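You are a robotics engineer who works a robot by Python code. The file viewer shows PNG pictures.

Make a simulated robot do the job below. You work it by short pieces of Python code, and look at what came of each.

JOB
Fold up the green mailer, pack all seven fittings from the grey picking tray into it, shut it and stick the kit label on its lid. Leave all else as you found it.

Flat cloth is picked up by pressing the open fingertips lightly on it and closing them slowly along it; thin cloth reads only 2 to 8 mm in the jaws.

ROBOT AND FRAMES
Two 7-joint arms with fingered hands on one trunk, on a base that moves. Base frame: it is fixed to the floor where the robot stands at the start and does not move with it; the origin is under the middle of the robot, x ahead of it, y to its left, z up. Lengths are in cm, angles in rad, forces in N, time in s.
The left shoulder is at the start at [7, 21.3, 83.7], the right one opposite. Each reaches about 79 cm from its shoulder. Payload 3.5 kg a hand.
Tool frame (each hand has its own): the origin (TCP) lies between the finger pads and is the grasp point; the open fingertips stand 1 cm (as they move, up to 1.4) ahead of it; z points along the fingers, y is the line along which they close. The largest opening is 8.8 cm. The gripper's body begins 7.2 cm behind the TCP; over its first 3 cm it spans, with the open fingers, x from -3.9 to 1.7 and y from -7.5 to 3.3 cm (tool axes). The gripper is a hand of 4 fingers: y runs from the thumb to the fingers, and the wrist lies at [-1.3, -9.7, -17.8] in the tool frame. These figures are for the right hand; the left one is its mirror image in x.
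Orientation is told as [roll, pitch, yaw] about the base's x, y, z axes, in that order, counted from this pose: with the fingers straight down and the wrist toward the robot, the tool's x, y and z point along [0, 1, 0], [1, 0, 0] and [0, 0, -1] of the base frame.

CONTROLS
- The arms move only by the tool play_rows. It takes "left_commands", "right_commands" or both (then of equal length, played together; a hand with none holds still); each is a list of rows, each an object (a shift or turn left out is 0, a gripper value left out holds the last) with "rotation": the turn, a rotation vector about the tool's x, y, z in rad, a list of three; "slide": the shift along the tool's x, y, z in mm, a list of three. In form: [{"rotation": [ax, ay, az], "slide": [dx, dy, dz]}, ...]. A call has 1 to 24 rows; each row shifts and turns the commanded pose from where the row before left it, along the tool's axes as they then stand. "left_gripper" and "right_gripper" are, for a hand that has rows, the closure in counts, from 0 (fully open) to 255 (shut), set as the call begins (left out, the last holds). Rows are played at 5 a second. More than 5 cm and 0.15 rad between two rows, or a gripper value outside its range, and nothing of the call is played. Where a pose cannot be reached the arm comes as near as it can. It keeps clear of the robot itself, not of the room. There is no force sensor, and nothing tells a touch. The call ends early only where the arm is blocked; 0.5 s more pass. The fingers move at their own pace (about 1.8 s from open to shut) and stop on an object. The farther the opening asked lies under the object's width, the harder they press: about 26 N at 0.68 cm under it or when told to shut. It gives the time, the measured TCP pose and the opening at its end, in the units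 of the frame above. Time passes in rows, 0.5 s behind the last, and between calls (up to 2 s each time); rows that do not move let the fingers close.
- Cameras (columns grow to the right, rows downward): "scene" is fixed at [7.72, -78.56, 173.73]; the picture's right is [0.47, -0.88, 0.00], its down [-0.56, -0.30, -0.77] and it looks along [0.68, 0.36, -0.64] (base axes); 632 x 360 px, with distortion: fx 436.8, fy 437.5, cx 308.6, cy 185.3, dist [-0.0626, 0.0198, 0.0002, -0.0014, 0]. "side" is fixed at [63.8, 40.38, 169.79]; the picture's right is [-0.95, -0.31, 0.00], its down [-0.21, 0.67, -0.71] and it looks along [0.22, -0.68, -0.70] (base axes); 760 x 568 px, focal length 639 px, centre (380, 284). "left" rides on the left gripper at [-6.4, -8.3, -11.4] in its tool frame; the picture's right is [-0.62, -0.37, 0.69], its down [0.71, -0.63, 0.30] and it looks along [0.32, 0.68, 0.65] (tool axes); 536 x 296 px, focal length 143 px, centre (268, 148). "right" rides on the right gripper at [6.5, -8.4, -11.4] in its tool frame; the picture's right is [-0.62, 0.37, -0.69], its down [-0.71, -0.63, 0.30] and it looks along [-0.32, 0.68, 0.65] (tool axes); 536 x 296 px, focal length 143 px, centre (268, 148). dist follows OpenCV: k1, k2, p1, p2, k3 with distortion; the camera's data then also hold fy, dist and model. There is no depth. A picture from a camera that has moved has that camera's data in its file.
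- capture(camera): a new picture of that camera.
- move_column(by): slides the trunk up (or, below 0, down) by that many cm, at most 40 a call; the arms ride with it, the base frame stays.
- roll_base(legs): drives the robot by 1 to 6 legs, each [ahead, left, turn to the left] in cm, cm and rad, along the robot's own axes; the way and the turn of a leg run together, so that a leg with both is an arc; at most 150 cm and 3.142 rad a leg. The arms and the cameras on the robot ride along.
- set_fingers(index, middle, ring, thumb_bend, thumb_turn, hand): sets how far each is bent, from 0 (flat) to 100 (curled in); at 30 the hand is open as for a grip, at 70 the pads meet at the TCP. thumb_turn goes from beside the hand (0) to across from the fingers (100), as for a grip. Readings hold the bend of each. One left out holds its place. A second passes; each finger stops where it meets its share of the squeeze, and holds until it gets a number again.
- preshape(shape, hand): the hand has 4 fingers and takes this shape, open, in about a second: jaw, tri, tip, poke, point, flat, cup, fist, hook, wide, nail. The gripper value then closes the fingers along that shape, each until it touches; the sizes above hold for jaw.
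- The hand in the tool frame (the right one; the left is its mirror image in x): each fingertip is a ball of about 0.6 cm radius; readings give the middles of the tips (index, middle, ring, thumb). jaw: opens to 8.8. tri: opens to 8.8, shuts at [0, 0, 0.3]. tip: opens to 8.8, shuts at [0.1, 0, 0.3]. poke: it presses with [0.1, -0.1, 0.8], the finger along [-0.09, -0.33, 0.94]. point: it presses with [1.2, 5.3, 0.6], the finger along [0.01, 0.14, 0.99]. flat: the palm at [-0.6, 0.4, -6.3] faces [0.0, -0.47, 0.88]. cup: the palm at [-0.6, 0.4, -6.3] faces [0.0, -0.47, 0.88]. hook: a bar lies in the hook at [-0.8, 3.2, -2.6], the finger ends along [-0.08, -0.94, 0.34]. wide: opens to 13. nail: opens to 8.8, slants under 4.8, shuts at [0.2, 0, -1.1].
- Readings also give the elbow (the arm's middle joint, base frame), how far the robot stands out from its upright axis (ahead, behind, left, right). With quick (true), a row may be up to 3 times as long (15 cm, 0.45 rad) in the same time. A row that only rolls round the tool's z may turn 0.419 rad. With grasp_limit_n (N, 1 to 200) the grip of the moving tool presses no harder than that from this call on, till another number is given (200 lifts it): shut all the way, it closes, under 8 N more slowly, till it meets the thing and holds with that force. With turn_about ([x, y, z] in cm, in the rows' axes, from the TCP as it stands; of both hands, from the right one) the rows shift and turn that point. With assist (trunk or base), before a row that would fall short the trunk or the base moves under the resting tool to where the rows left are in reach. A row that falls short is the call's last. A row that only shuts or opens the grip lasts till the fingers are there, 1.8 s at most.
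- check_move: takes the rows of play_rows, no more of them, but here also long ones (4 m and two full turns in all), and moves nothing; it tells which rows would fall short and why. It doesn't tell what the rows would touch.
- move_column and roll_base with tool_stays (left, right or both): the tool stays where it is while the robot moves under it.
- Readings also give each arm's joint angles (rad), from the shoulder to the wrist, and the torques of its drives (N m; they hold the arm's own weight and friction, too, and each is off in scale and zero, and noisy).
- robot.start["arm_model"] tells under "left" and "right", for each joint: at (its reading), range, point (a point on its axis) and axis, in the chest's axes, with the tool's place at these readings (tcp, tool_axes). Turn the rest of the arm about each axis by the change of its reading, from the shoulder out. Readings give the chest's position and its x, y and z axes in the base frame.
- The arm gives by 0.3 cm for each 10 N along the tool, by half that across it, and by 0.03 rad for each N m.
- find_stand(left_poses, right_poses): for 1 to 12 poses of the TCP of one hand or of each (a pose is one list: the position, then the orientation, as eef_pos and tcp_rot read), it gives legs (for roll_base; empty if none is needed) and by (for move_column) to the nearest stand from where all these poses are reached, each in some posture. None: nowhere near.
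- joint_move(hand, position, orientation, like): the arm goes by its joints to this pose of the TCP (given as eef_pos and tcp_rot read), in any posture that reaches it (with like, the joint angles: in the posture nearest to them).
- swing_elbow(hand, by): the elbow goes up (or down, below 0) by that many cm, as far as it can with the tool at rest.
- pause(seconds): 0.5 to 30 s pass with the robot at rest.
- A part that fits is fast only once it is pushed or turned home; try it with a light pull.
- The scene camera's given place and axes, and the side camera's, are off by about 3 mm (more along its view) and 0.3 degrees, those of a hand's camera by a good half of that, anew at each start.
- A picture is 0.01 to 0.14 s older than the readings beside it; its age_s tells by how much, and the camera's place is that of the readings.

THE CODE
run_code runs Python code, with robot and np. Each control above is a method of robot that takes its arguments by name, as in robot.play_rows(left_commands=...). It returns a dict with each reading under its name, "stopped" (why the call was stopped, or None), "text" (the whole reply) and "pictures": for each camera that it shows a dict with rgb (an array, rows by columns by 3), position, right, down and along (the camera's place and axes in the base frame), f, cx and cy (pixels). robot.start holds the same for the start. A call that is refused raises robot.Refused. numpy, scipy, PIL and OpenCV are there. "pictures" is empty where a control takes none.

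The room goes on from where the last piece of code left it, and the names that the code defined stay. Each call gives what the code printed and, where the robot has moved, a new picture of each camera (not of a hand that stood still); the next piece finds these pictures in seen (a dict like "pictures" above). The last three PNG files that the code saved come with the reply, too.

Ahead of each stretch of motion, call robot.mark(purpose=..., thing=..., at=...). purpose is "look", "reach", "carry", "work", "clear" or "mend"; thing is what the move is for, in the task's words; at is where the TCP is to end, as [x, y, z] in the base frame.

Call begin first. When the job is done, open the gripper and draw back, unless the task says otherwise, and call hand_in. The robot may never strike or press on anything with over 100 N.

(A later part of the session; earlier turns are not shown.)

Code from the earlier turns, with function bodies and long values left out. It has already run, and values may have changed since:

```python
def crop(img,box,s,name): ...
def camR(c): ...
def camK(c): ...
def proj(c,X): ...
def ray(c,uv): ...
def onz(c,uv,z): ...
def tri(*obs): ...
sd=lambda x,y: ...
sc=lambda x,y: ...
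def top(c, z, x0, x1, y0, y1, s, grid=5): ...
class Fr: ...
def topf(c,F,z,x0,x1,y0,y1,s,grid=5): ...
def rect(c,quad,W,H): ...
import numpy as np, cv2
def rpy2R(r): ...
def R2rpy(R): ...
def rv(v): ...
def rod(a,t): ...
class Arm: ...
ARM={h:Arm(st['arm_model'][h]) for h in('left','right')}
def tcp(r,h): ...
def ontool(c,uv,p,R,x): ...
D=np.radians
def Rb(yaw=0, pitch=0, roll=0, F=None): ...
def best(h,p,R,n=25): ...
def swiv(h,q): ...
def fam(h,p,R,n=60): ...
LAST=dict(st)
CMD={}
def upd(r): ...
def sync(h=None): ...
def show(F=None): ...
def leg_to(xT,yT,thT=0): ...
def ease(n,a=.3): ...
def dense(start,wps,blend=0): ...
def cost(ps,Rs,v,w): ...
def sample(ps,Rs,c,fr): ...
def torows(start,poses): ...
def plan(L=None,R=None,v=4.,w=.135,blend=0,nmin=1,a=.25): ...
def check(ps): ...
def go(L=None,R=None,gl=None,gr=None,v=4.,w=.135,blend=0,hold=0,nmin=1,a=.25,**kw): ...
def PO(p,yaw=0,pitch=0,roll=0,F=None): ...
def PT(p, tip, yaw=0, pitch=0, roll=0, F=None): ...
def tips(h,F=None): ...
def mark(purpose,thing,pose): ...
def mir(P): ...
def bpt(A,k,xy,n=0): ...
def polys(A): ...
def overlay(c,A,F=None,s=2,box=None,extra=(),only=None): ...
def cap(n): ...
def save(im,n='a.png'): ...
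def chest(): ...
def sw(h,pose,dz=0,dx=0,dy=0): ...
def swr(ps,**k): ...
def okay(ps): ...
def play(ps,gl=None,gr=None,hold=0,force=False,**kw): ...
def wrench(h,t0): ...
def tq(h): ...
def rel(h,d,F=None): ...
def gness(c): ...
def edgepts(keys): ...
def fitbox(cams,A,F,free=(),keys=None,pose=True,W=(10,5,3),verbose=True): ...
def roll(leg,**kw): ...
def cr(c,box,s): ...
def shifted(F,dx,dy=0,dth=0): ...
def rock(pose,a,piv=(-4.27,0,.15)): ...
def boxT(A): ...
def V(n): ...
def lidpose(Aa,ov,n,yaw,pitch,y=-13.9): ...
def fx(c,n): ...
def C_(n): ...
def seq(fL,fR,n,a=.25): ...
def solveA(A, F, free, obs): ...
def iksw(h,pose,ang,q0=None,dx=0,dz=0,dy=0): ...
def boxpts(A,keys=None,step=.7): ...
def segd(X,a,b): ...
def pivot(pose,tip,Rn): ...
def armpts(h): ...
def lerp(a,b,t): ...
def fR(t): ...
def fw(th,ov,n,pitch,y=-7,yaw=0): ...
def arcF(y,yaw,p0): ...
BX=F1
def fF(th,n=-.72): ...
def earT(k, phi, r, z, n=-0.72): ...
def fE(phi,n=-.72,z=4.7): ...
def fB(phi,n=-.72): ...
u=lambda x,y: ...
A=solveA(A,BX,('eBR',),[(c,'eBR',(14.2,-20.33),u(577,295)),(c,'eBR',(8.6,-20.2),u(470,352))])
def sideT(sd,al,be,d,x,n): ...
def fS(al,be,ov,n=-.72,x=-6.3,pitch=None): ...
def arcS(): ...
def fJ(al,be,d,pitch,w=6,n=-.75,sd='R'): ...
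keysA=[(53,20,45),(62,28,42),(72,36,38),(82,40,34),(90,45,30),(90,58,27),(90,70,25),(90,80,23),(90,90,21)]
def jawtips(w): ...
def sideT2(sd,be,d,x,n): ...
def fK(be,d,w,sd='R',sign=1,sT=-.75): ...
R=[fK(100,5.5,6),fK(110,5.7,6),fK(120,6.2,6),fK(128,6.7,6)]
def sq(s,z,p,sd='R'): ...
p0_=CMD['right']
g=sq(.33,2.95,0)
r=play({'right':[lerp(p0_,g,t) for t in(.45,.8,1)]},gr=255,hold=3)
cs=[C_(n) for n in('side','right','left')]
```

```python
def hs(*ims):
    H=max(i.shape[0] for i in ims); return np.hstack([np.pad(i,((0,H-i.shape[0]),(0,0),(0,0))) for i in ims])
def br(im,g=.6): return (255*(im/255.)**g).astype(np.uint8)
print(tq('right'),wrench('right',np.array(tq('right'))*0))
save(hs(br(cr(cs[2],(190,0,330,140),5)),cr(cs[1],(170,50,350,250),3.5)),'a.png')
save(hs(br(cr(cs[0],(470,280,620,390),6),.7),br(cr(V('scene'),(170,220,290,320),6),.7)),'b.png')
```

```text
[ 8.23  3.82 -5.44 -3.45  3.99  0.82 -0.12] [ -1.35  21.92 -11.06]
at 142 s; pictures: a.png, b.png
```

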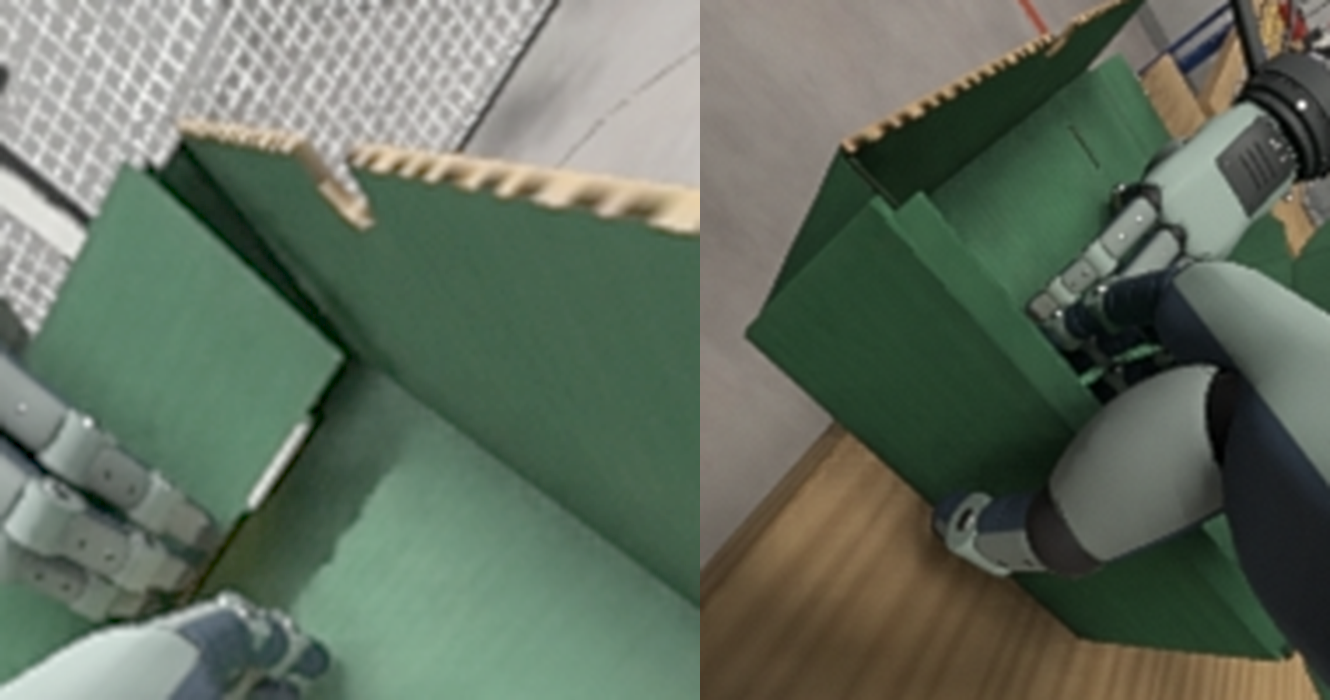

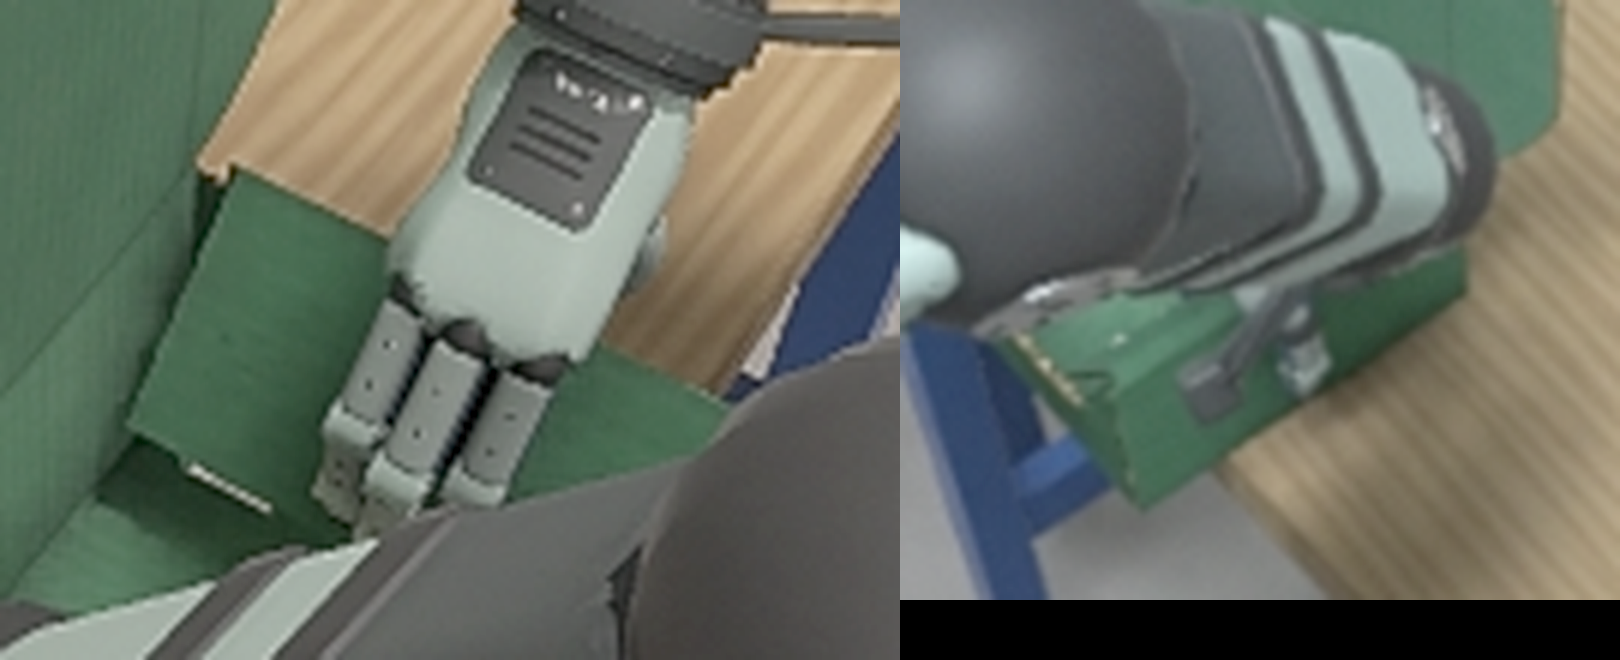

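```python
GD=[('left',[2.889,-.182,.265,.845,.496,-1.365,-.182],[8.89,3.78,-.71,-4.7,-.13,.34,-.01]),('right',[2.964,.168,-.782,.998,-1.255,-1.094,.539],[7.78,-4.72,.19,-5,.33,.39,.05]),
('left',[2.733,.098,.6,1.951,.572,-.202,.12],[10.44,2.02,1.97,-4.3,.1,.35,-.04]),('right',[2.492,-.138,-1.089,2.086,-1.058,-.031,-.319],[10.95,-2.2,-3.76,-3.68,-.46,.34,.05]),
('left',[2.501,.159,.511,1.967,.325,.04,-.25],[12.04,1.52,2.51,-3.49,-.28,.34,-.04]),('right',[2.69,-.33,-.6,2.51,-.71,.32,-.26],[8.95,.66,-2.73,-2.52,-.35,.36,0]),
('left',[1.87,.09,.31,1.58,-.15,.14,-.85],[14.91,.7,2.22,-1.69,-.72,.21,0]),('right',[1.72,-.27,.61,2.18,1.29,.89,1.04],[10.86,1.74,1.85,.28,.62,.33,-.01])]
def greg(h,q):
    p,R,pts,axs=ARM[h].fk(np.array(q),True); cols=[]
    for X,n in((pts[2],3),(pts[3],3),(pts[4],4),(pts[5],5),(pts[6],6),(p,7)):
        t=np.einsum('ij,ij->i',axs,np.cross((X-pts)/100,[0,0,9.81])); t[n:]=0; cols.append(t)
    return np.array(cols).T
wt=np.array([1,1,1,1,3,5,5.])
MG=np.linalg.lstsq(np.vstack([greg(h,q)*wt[:,None] for h,q,t in GD]),np.concatenate([np.array(t)*wt for h,q,t in GD]),rcond=None)[0]
print(MG,np.std([greg(h,q)@MG-t for h,q,t in GD],axis=0))
def FT6(h):
    q=np.array(LAST[h+'_joint angles']); p,R,pts,axs=ARM[h].fk(q,True); dt=tq(h)-greg(h,q)@MG
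    J=np.c_[np.cross(axs,(p-pts)/100),axs]; x=np.linalg.lstsq(J*wt[:,None],-dt*wt,rcond=None)[0]; M=BX.R.T@chest()[1]
    return M@x[:3],M@x[3:]*100
def F3(h):
    q=np.array(LAST[h+'_joint angles']); return wrench(h,greg(h,q)@MG)
for h in ARM: print(h,FT6(h),F3(h))
print(LAST['right_bend'])
```

```text
[-4.51  3.89  0.57  1.1  -0.18  0.46] [0.36 0.35 0.17 0.38 0.06 0.03 0.03]
left (array([ 1.79, -1.86, 17.48]), array([-134.44,   10.28,   -3.78])) [ 1.31 -4.92 19.4 ]
right (array([-1.83, 13.05, 16.56]), array([ 21.4 , -26.7 ,  -0.62])) [-0.83 13.88 16.52]
[39.0, 39.0, 42.0, 49.0, 100.0]
at 142 s; pictures: none, as the robot has not moved
```

```python
obs=[(cs[1],'oR',(-8.3,-20.75),(221.4,106.6)),(cs[1],'oR',(-8.3,-12.78),(183.4,145.1)),(cs[1],'F',(-16.03,-12.58),(211.4,92.9)),(cs[2],'F',(-16.03,-12.58),(226.6,26)),
(cs[2],'iR',(-7.9,-21.4),(216,33)),(cs[2],'iR',(-7.6,-29.03),(259,71)),(cs[0],'iR',(7.9,-21.4),(509.2,307.5)),(cs[0],'iR',(7.6,-29.03),(491.3,350.8))]
A2=solveA(dict(A,oR=85,sR=70,iR=65),BX,('oR','sR','iR','F'),obs)
for k,xy in(('oR',(0,-20.75)),('iR',(0,-21.4)),('iR',(0,-29.03)),('eFR',(-15.45,-17.7)),('eBR',(15.45,-17.7))): print(k,bpt(A2,k,xy)+[0,12.78,0])
save(hs(overlay(cs[1],A2,s=7,box=(175,70,295,170),only=['oR','iR','sR','F']),br(overlay(cs[2],A2,s=7,box=(195,5,295,105),only=['oR','iR','sR','F']))))
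```

```text
{'oR': 86.9, 'sR': 82.0, 'iR': 58.6, 'F': 83.4} res [-2.5 -2.5 -1.1 -2.5  3.  -1.6 -2.4 -4.   1.5 -3.7  1.9 -1.8  0.7  1.6  0.1  1. ]
oR [ 0.   -0.43  8.16]
iR [0.   0.21 8.28]
iR [0.   5.36 2.65]
eFR [-3.98 -0.34  7.99]
eBR [4.01 0.44 8.02]
at 142 s; pictures: a.png
```

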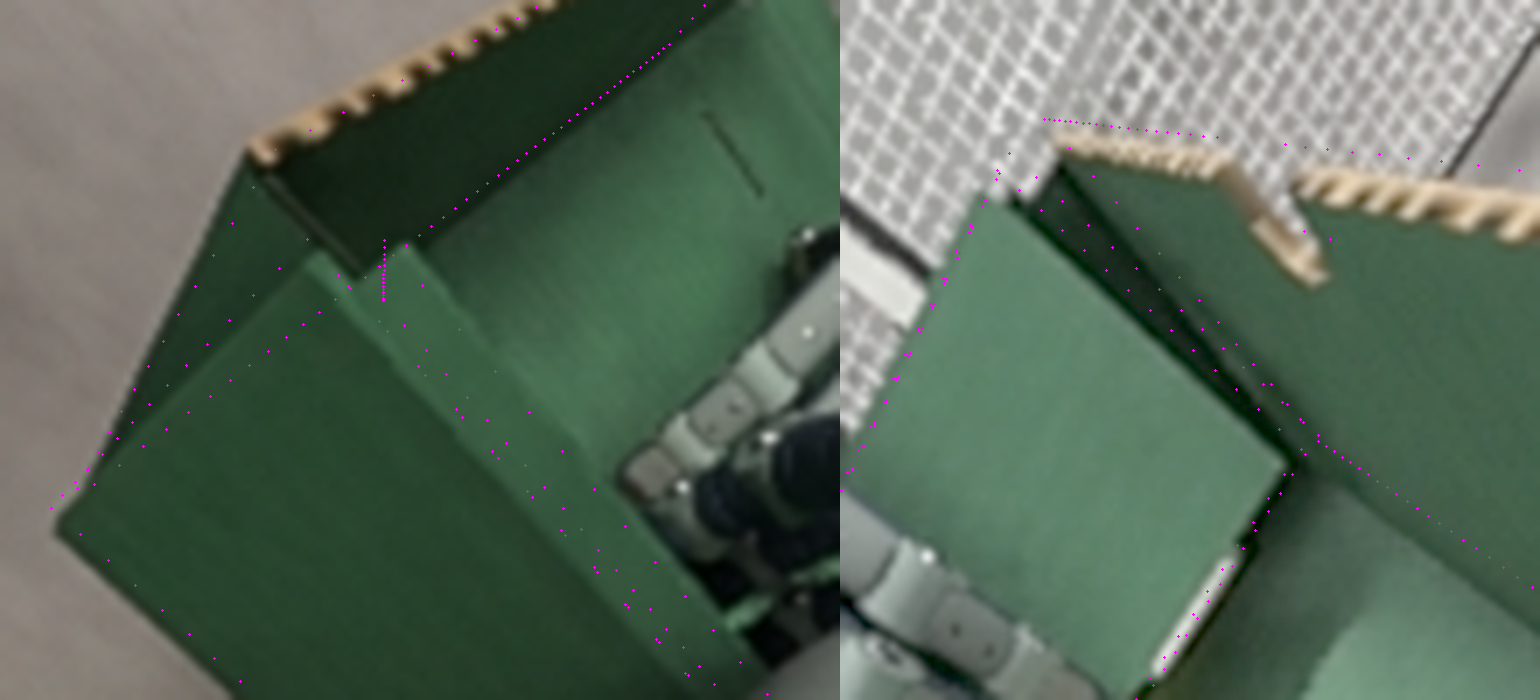

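```python
g=sq(2.35,4.8,0); mark('mend','green mailer right side wall',g)
r=go(R=[sq(1.6,4.2,0),g],v=.8,hold=2); show(BX); print(tips('right')+[0,12.78,0],r['right_fingertips'],r['right_bend'],FT6('right'))
cs=[C_(n) for n in('side','right','left')]; A2=dict(A2,oR=90,sR=90,iR=50)
save(hs(overlay(cs[1],A2,s=5,box=(165,70,305,230),only=['oR','iR','sR','F']),br(overlay(cs[2],A2,s=6,box=(195,5,295,138),only=['oR','iR','sR','F']))))
```

```text
l [-0.51  3.84 -0.06] rpy [  0.7  -0.4 -90.5] w 12.93  err [ 0.09 -0.54  1.19] [-2.9 -0.7 -0.1] q [ 1.68 -0.1  -0.05  1.16 -0.77 -0.34 -1.17]
r [ -1.04 -10.6    4.74] rpy [ 0.1  0.3 89.9] w 4.41  err [-0.14 -0.17 -0.06] [-0.3  0.1 -0.1] q [ 1.84  0.38  0.47  1.47 -0.08 -0.52 -1.72]
 base [-69.78  -0.34] 0.9 chest 39.7 stopped None t 144.4
[[-1.52  4.93  4.47]
 [-0.12  5.08  4.39]
 [ 1.34  5.4   4.75]
 [-1.05 -0.65  4.45]] [[0.49, 2.75, 0.25], [-0.91, 2.9, 0.33], [-2.37, 3.22, -0.03], [0.01, -2.83, 0.31]] [50.0, 49.0, 47.0, 51.0, 100.0] (array([-1.61, -1.82, -0.48]), array([-65.09, -34.86, -13.32]))
at 145 s; pictures: scene, right, side, a.png
```

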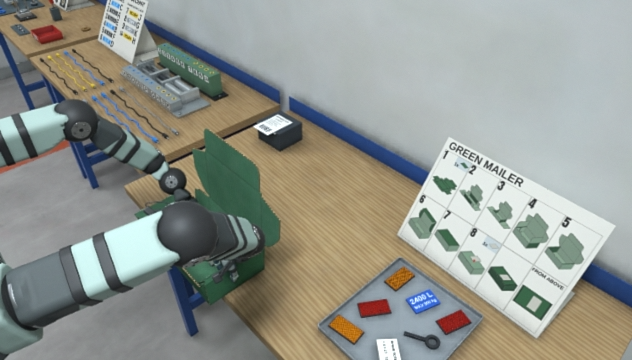

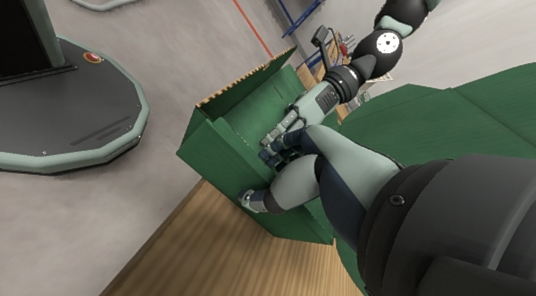

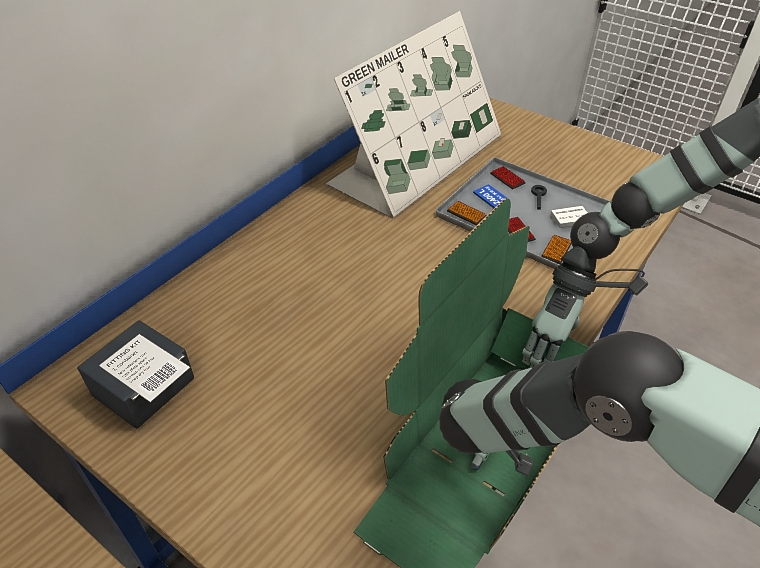

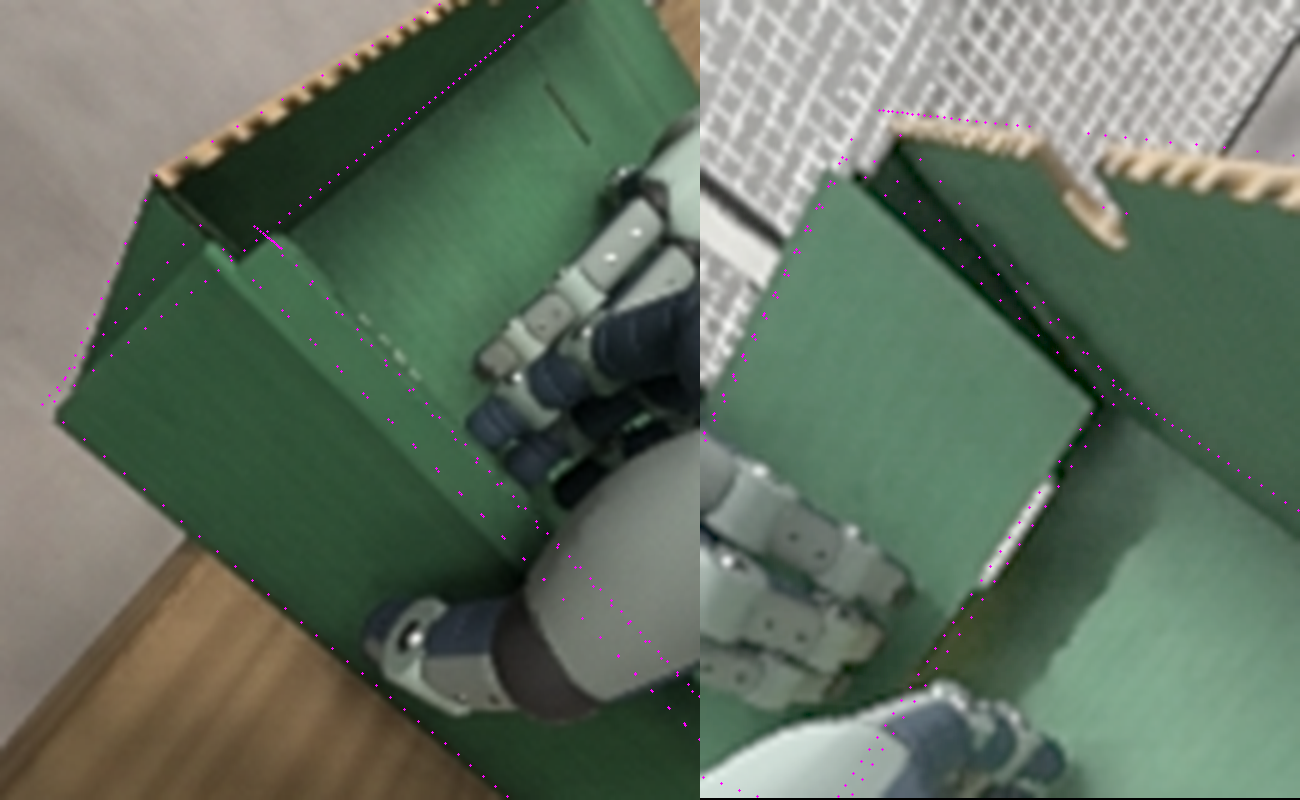

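```python
def enh(im,lo=None,hi=None):
    g=im[...,1].astype(float); lo=np.percentile(g,2) if lo is None else lo; hi=np.percentile(g,90) if hi is None else hi
    return np.clip((im.astype(float)-lo*.6)/(hi-lo*.6)*230,0,255).astype(np.uint8)
av=lambda n,k=6:(lambda L:dict(L[0],rgb=np.mean([x['rgb'] for x in L],0).round().astype(np.uint8)))([C_(n) for _ in range(k)])
cr_=av('right'); cc=av('scene'); cl=av('left')
save(hs(enh(cr(cr_,(190,95,260,165),11)),enh(cr(cc,(190,265,230,305),19))),'a.png')
save(hs(overlay(cr_,dict(A2,oR=89,sR=90,iR=49),s=11,box=(190,95,260,165),only=['oR','iR','sR']),overlay(cr_,dict(A2,oR=89,sR=130,iR=4),s=11,box=(190,95,260,165),only=['oR','iR','sR'])),'b.png')
```

```text
at 145 s; pictures: a.png, b.png
```

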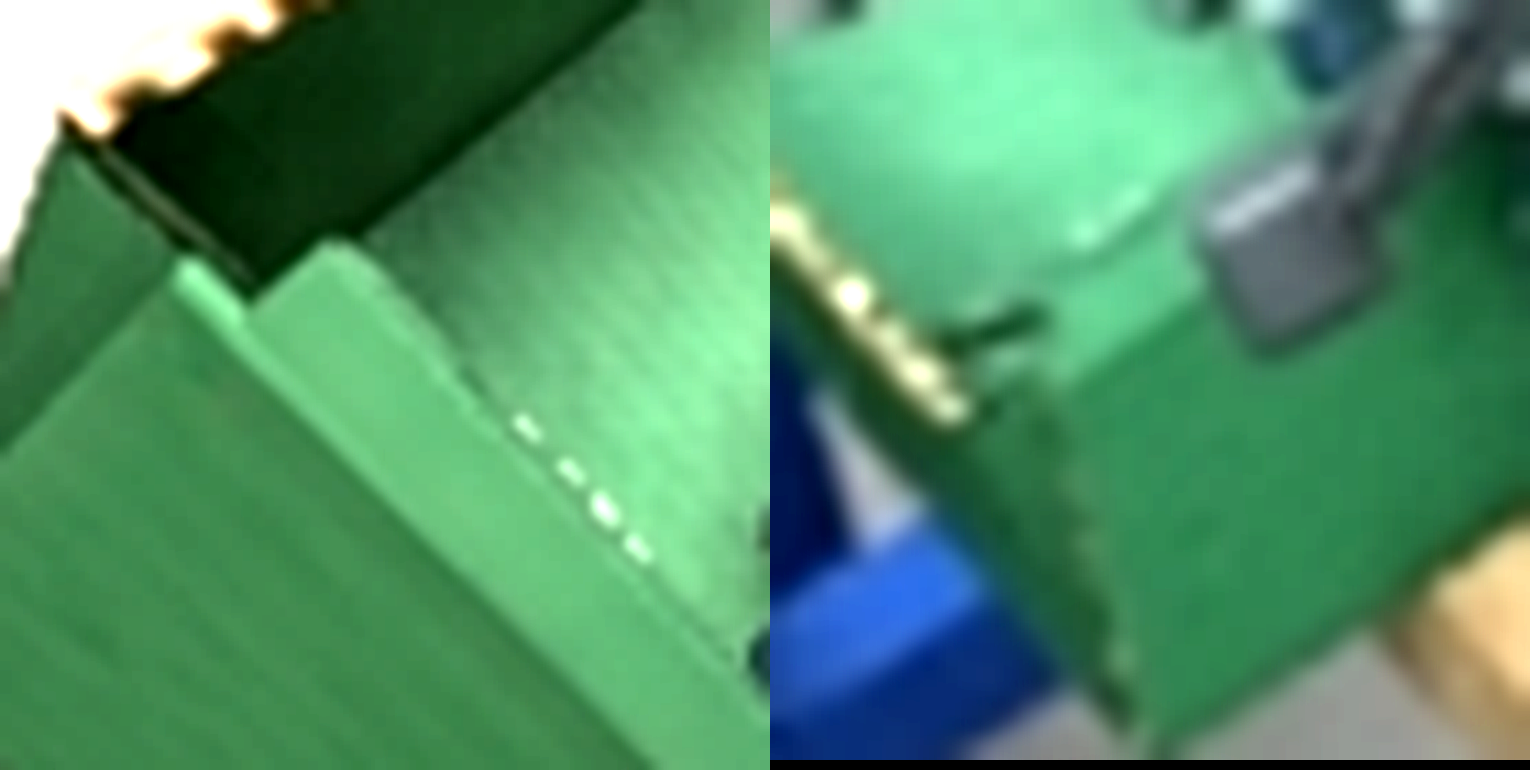

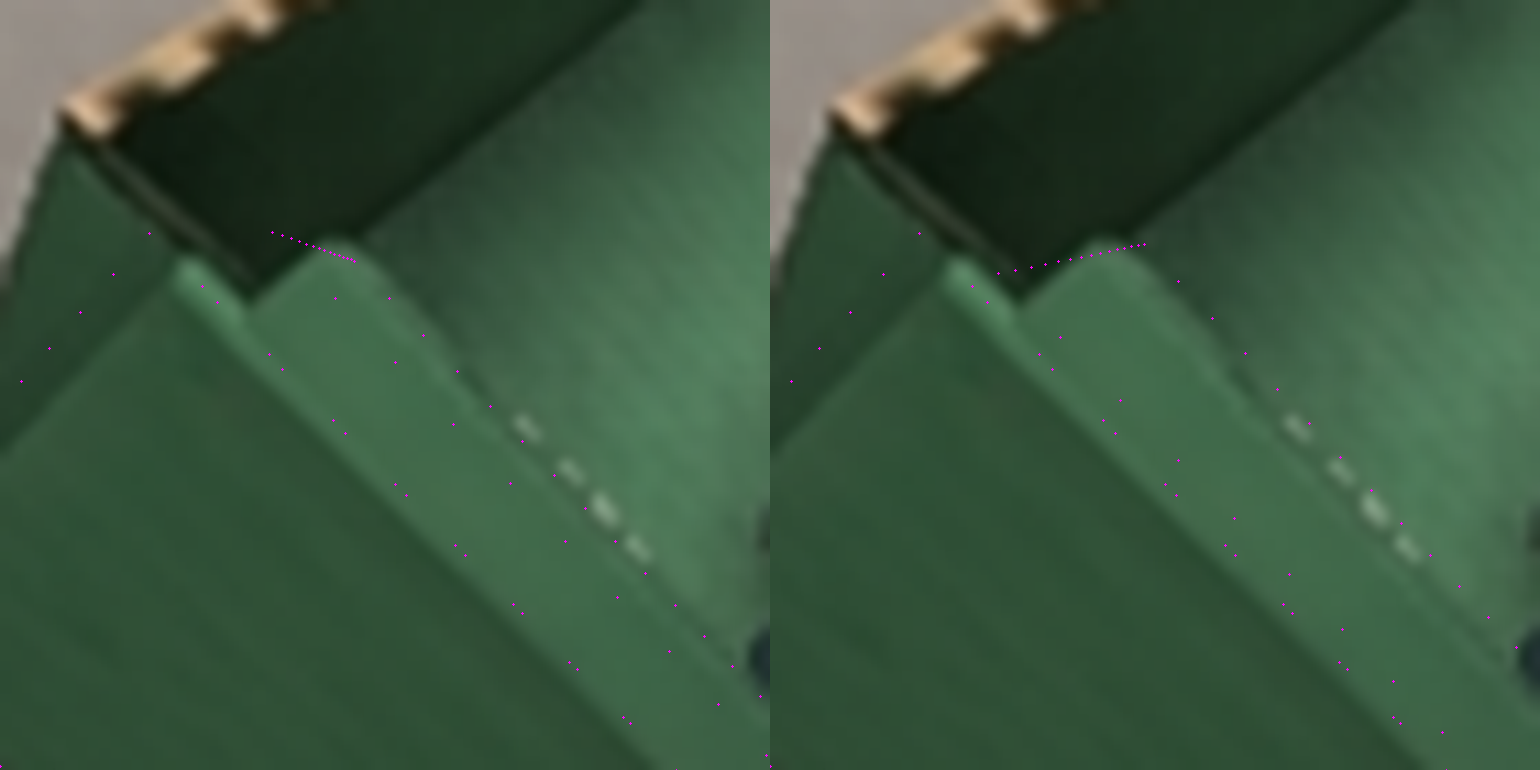

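```python
p,R=tcp(LAST,'right')
for n,uv,x in[('tIP',(246.5,197.5),.7),('tMCP',(272,200),.3),('bulge',(293,183),.4),('base',(320,168),.5)]:
    t=ontool(cr_,uv,p,R,x); print(n,t,'s,z',(BX.l(p+R@t)+[0,12.78,0])[1:],'px/cm',round(142.7/((p+R@t-cr_['position'])@camR(cr_)[2]),1))
save(cr(cr_,(220,115,350,235),7))
```

```text
tIP [ 0.7 -3.6 -1.6] s,z [-1.41  6.36] px/cm 12.4
tMCP [ 0.3  -3.76 -4.23] s,z [-1.55  8.99] px/cm 14.5
bulge [ 0.4  -2.64 -5.75] s,z [-0.42 10.5 ] px/cm 14.9
base [ 0.5  -1.91 -7.65] s,z [ 0.33 12.4 ] px/cm 16.2
at 145 s; pictures: a.png
```

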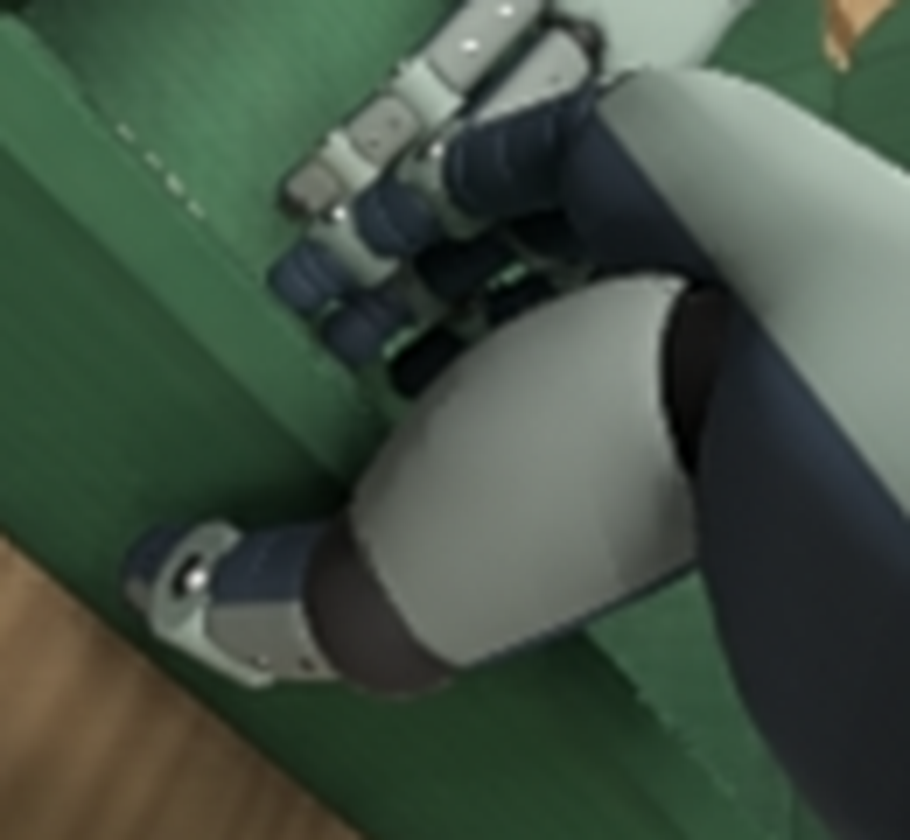

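```python
HIST=[]
def snap(names=('side','scene','left','right')):
    d={n:C_(n) for n in names}; d['t']=LAST['clock']; HIST.append(d); return d
j=snap()
R=[fK(120,5.9,6),fK(105,5.6,6),fJ(90,85,5.5,24)]
mark('mend','green mailer right side wall',R[-1])
r=go(R=R,v=1.0,w=.1,gr=81); show(BX); print(tips('right')[[1,3]]+[0,12.78,0],FT6('right'))
d=snap(); A.update(oR=90,sR=80,iR=5,F=83.5)
save(hs(br(overlay(d['side'],A,s=7,box=(480,290,600,390),only=['eBR','eFR','B']),.55),br(overlay(d['left'],A,s=5,box=(180,0,320,140),only=['eBR','eFR']),.55)))
```

```text
be 120 tip s,z 6.13 5.87 pitch 19.0 thumb s,z -0.76 3.52
be 105 tip s,z 6.25 7.51 pitch 15.9 thumb s,z -0.76 5.53
l [-0.51  3.94 -0.23] rpy [  0.6  -0.3 -90.6] w 12.98  err [ 0.09 -0.45  1.02] [-2.8 -0.6 -0.2] q [ 1.68 -0.1  -0.05  1.16 -0.76 -0.34 -1.17]
r [ -0.99 -10.31   8.9 ] rpy [  0.1 -23.7  89.9] w 5.99  err [-0.09  0.07  0.2 ] [-0.3  0.1 -0.1] q [ 1.7   0.62  0.61  1.41 -0.38 -0.73 -1.73]
 base [-69.79  -0.33] 0.9 chest 39.7 stopped None t 147.0
[[-0.04  5.91 10.02]
 [-1.04 -1.12  7.11]] (array([-3.86,  1.13,  2.08]), array([-84.12, -51.54, -55.83]))
at 147 s; pictures: scene, right, side, a.png
```

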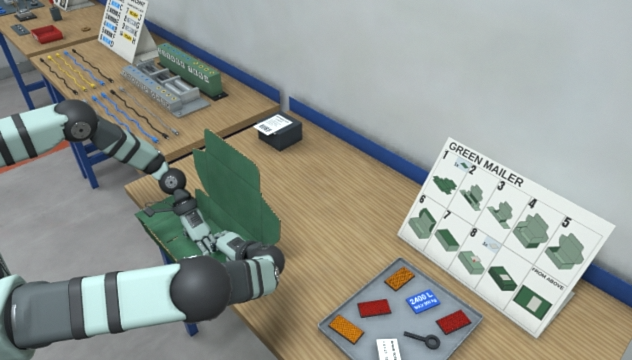

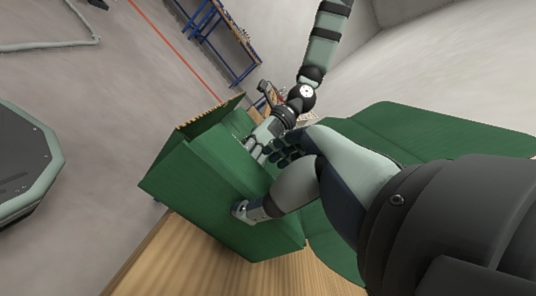

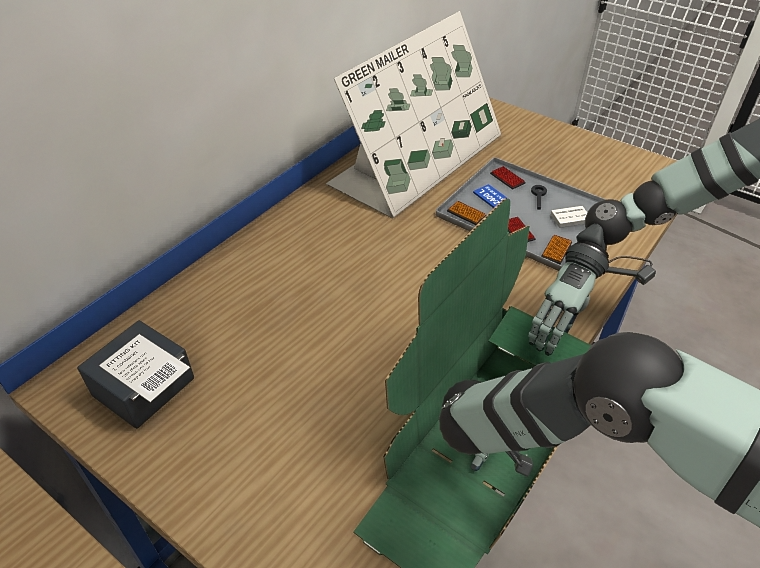

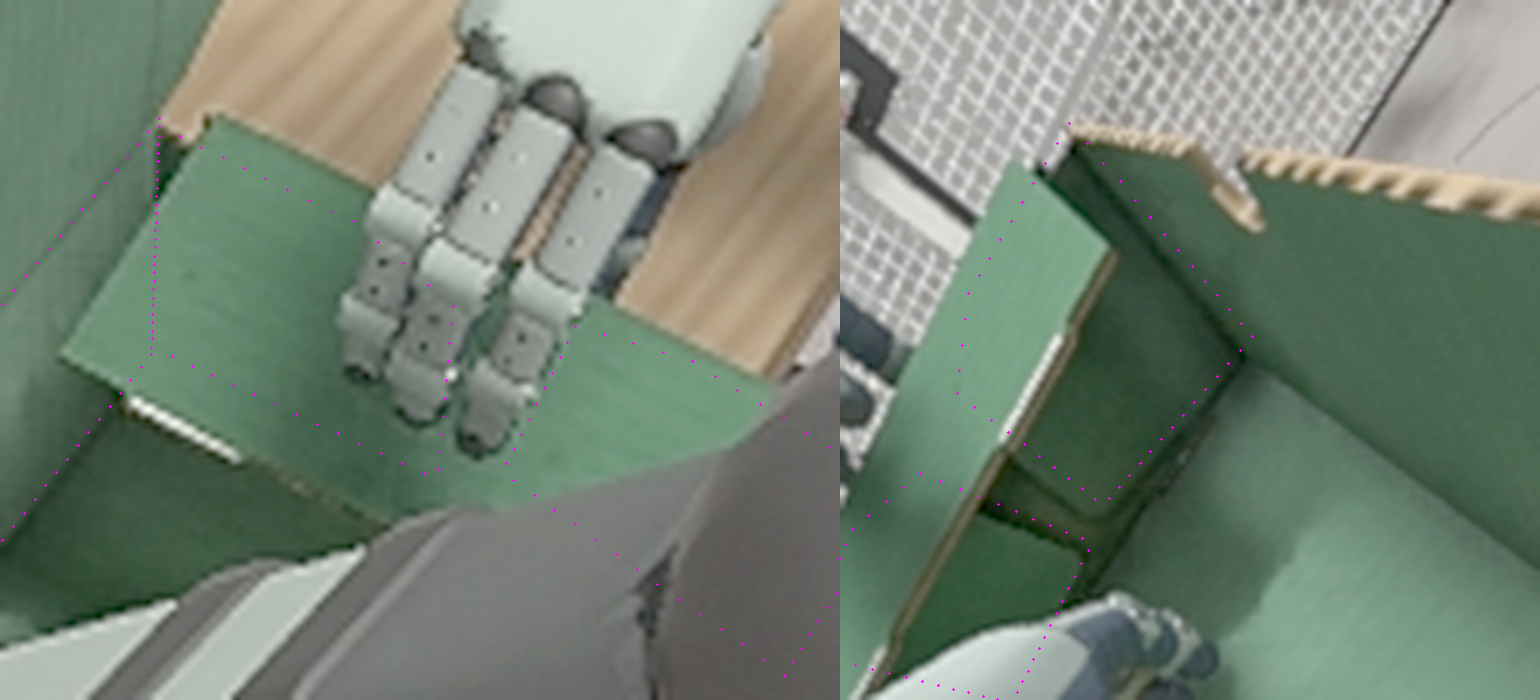

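```python
obs=[(d['left'],'iR',(-7.6,-29.03),(234.6,50)),(d['side'],'iR',(7.6,-29.03),(488.9,341)),(d['side'],'iR',(7.9,-21.4),(511,306.6)),(d['left'],'iR',(-7.9,-21.4),(215,32.5))]
A2=solveA(dict(A,oR=88,sR=85,iR=18),BX,('oR','iR'),obs)
cr_=av('right')
save(hs(enh(cr(cr_,(160,115,230,185),11)),overlay(cr_,A2,s=7,box=(150,100,260,210),only=['oR','iR','sR','F'])),'a.png')
```

```text
{'oR': 81.9, 'iR': 23.4} res [ 2.4 -2.7  0.5  0.2  0.9  0.2  2.5 -2.5]
at 147 s; pictures: a.png
```

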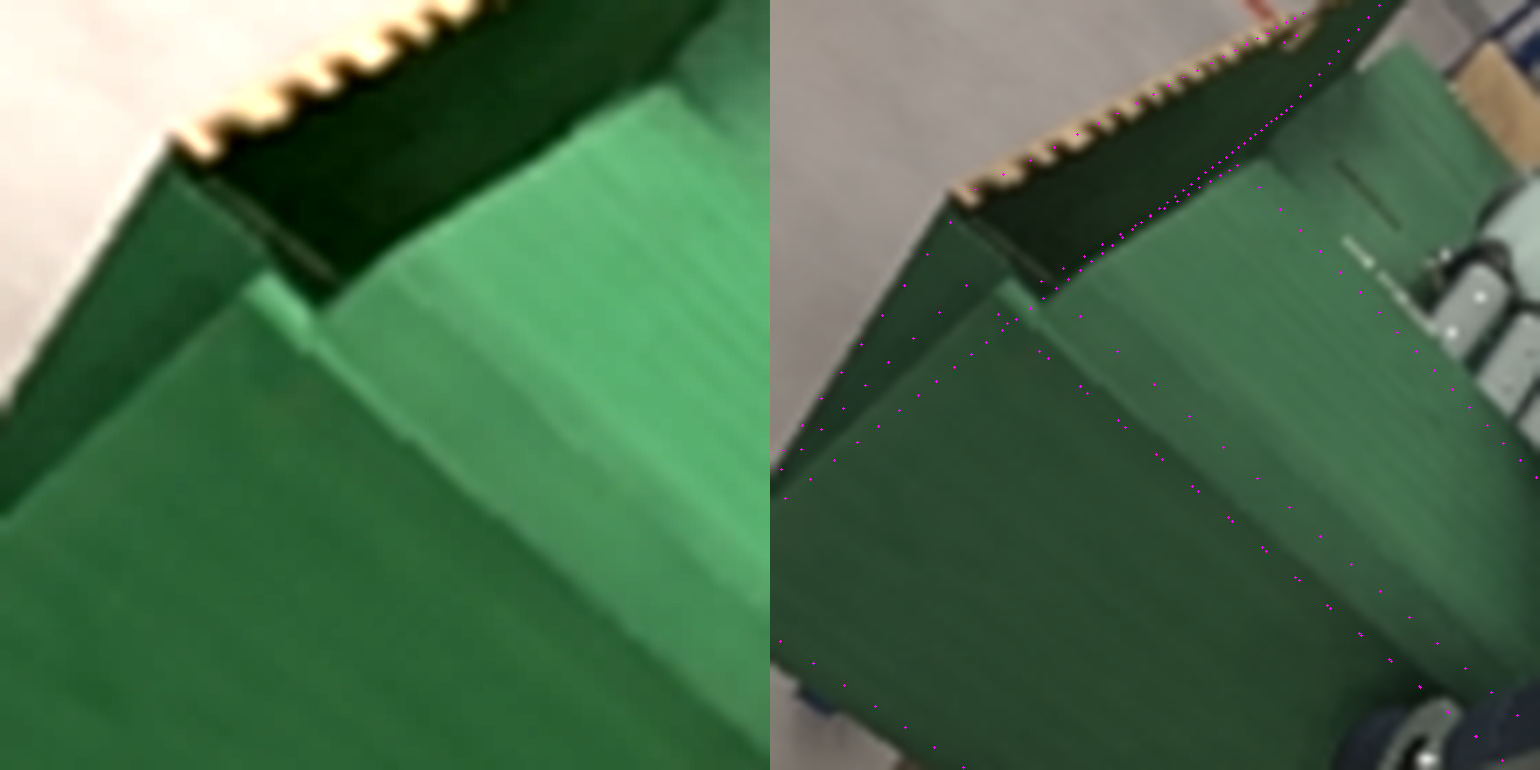

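```python
def pin(w,zf,p=10,sT=-.35,sd='R'):
    sg=1 if sd=='L' else -1; f,t=jawtips(w); s=sT+(f[1]-t[1])*np.cos(D(p)); return PT((0,sg*(12.78-s),zf),f*[-sg,1,1],-90*sg,p)
gcount=lambda w:int(round(255*(1-w/8.8)))
def rep(h):
    sg=1 if h=='left' else -1; t=tips(h); print('w',LAST[h+'_grip_width'],'finger s,z',round(12.78-sg*t[1,1],2),round(t[1,2],2),'thumb',round(12.78-sg*t[3,1],2),round(t[3,2],2),'F',F3(h),'tool y',[x[1] for x in LAST[h+'_fingertips']])
mark('work','green mailer right side wall',sq(.33,3.0,0))
r=go(R=[pin(6,9,20,-.45),pin(6,7.3,14),pin(6,5.9,10)],v=1.1); rep('right')
for w,zf in((5,4.85),(4,4.0)):
    p0_=CMD['right']; g=pin(w,zf); r=play({'right':[lerp(p0_,g,t) for t in(.1,.5,1)]},gr=gcount(w)); rep('right')
    if r['right_grip_width']>w+.5: break
d=snap(); A.update(oR=90,sR=72,iR=72)
save(hs(overlay(d['right'],A,s=5,box=(165,70,305,230),only=['oR','iR','sR','F']),br(overlay(d['left'],A,s=6,box=(195,5,295,138),only=['oR','iR','sR','F']))))
```

```text
w 5.98 finger s,z 6.65 5.99 thumb -0.67 4.86 F [-0.02 -1.78  1.14] tool y [3.67, 3.6, 3.62, -3.81]
w 3.79 finger s,z 4.54 5.14 thumb -0.52 4.48 F [ -1.08 -12.78   9.55] tool y [2.12, 2.41, 2.59, -2.7]
w 3.85 finger s,z 4.55 4.22 thumb -0.66 3.48 F [-0.96 -5.07  5.73] tool y [2.29, 2.41, 2.08, -2.85]
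at 151 s; pictures: scene, right, side, a.png
```

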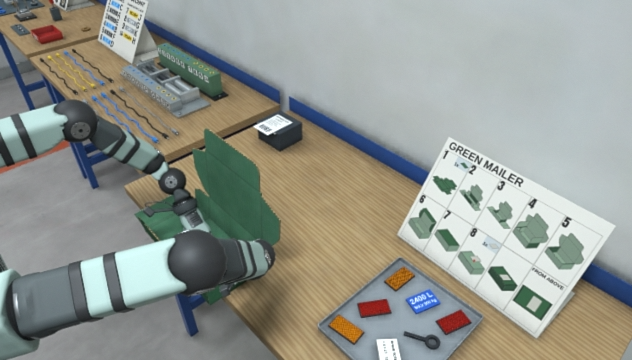

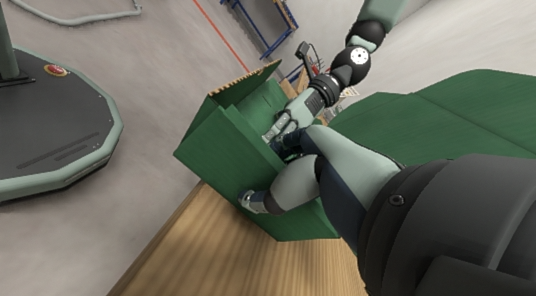

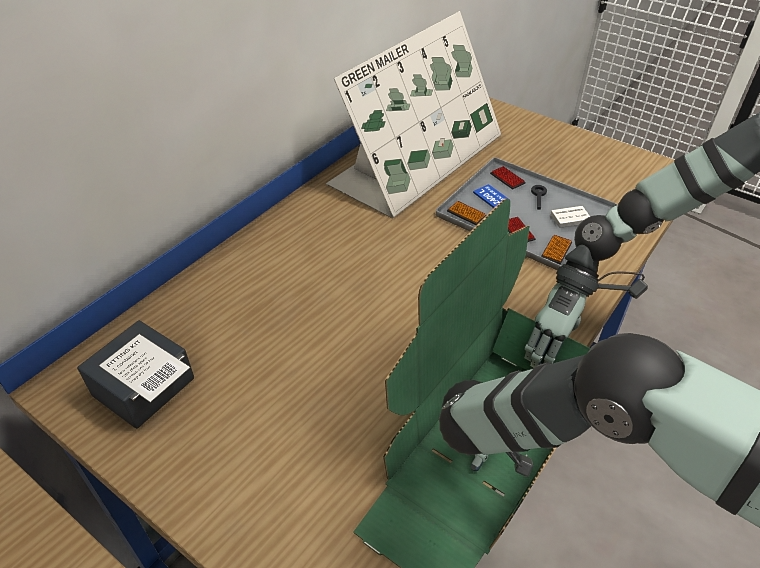

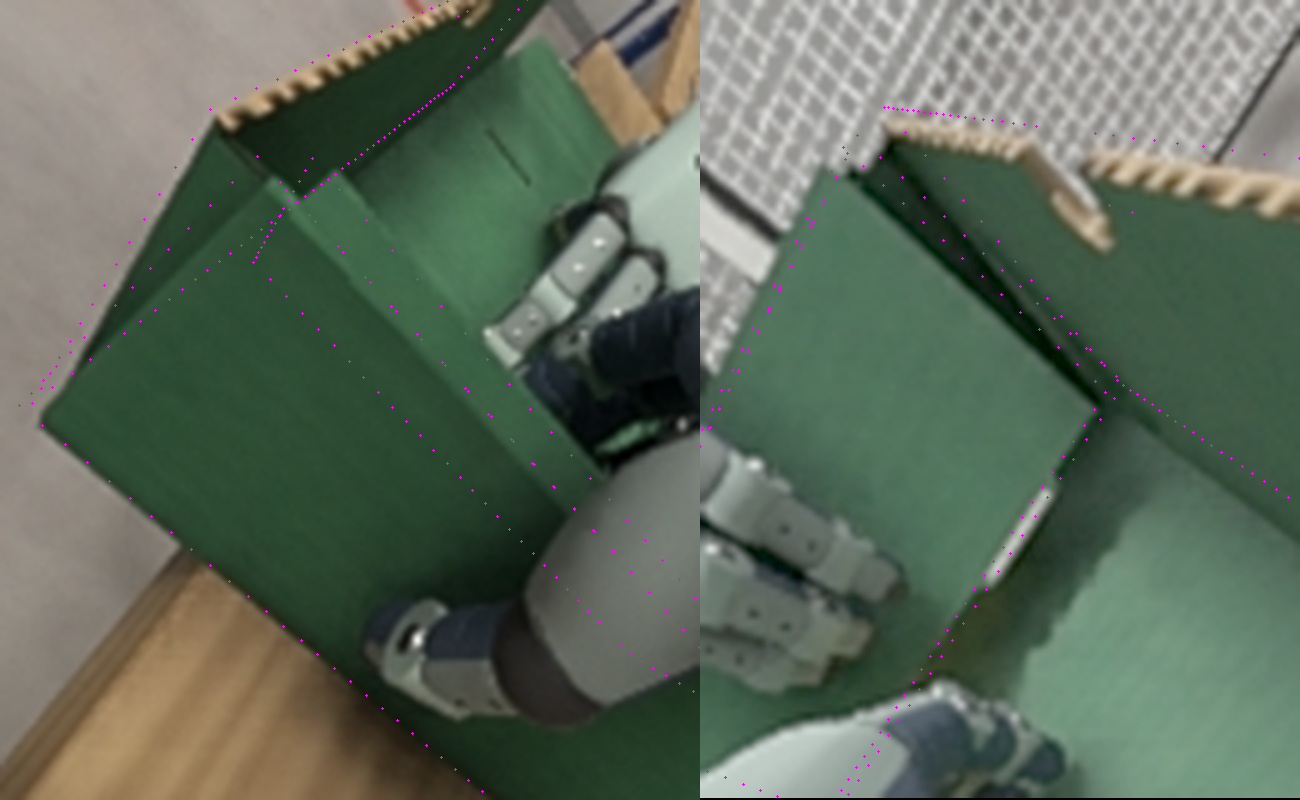

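```python
for w,zf in((2.9,3.5),(1.9,3.25)):
    p0_=CMD['right']; g=pin(w,zf,9); r=play({'right':[lerp(p0_,g,t) for t in(.1,.5,1)]},gr=gcount(w)); rep('right')
    if r['right_grip_width']>w+.5: break
d=snap(); A.update(oR=90,sR=80,iR=80)
save(hs(overlay(d['right'],A,s=5,box=(165,70,305,230),only=['oR','iR','sR','F']),br(overlay(d['left'],A,s=6,box=(195,5,295,138),only=['oR','iR','sR','F']))))
```

```text
w 2.82 finger s,z 3.48 3.89 thumb -0.66 3.29 F [-0.45 -3.81  6.44] tool y [1.9, 1.95, 1.83, -2.24]
w 2.5 finger s,z 3.11 3.64 thumb -0.53 3.04 F [-0.39 -1.15  6.  ] tool y [1.63, 1.81, 1.71, -1.87]
at 153 s; pictures: scene, right, side, a.png
```

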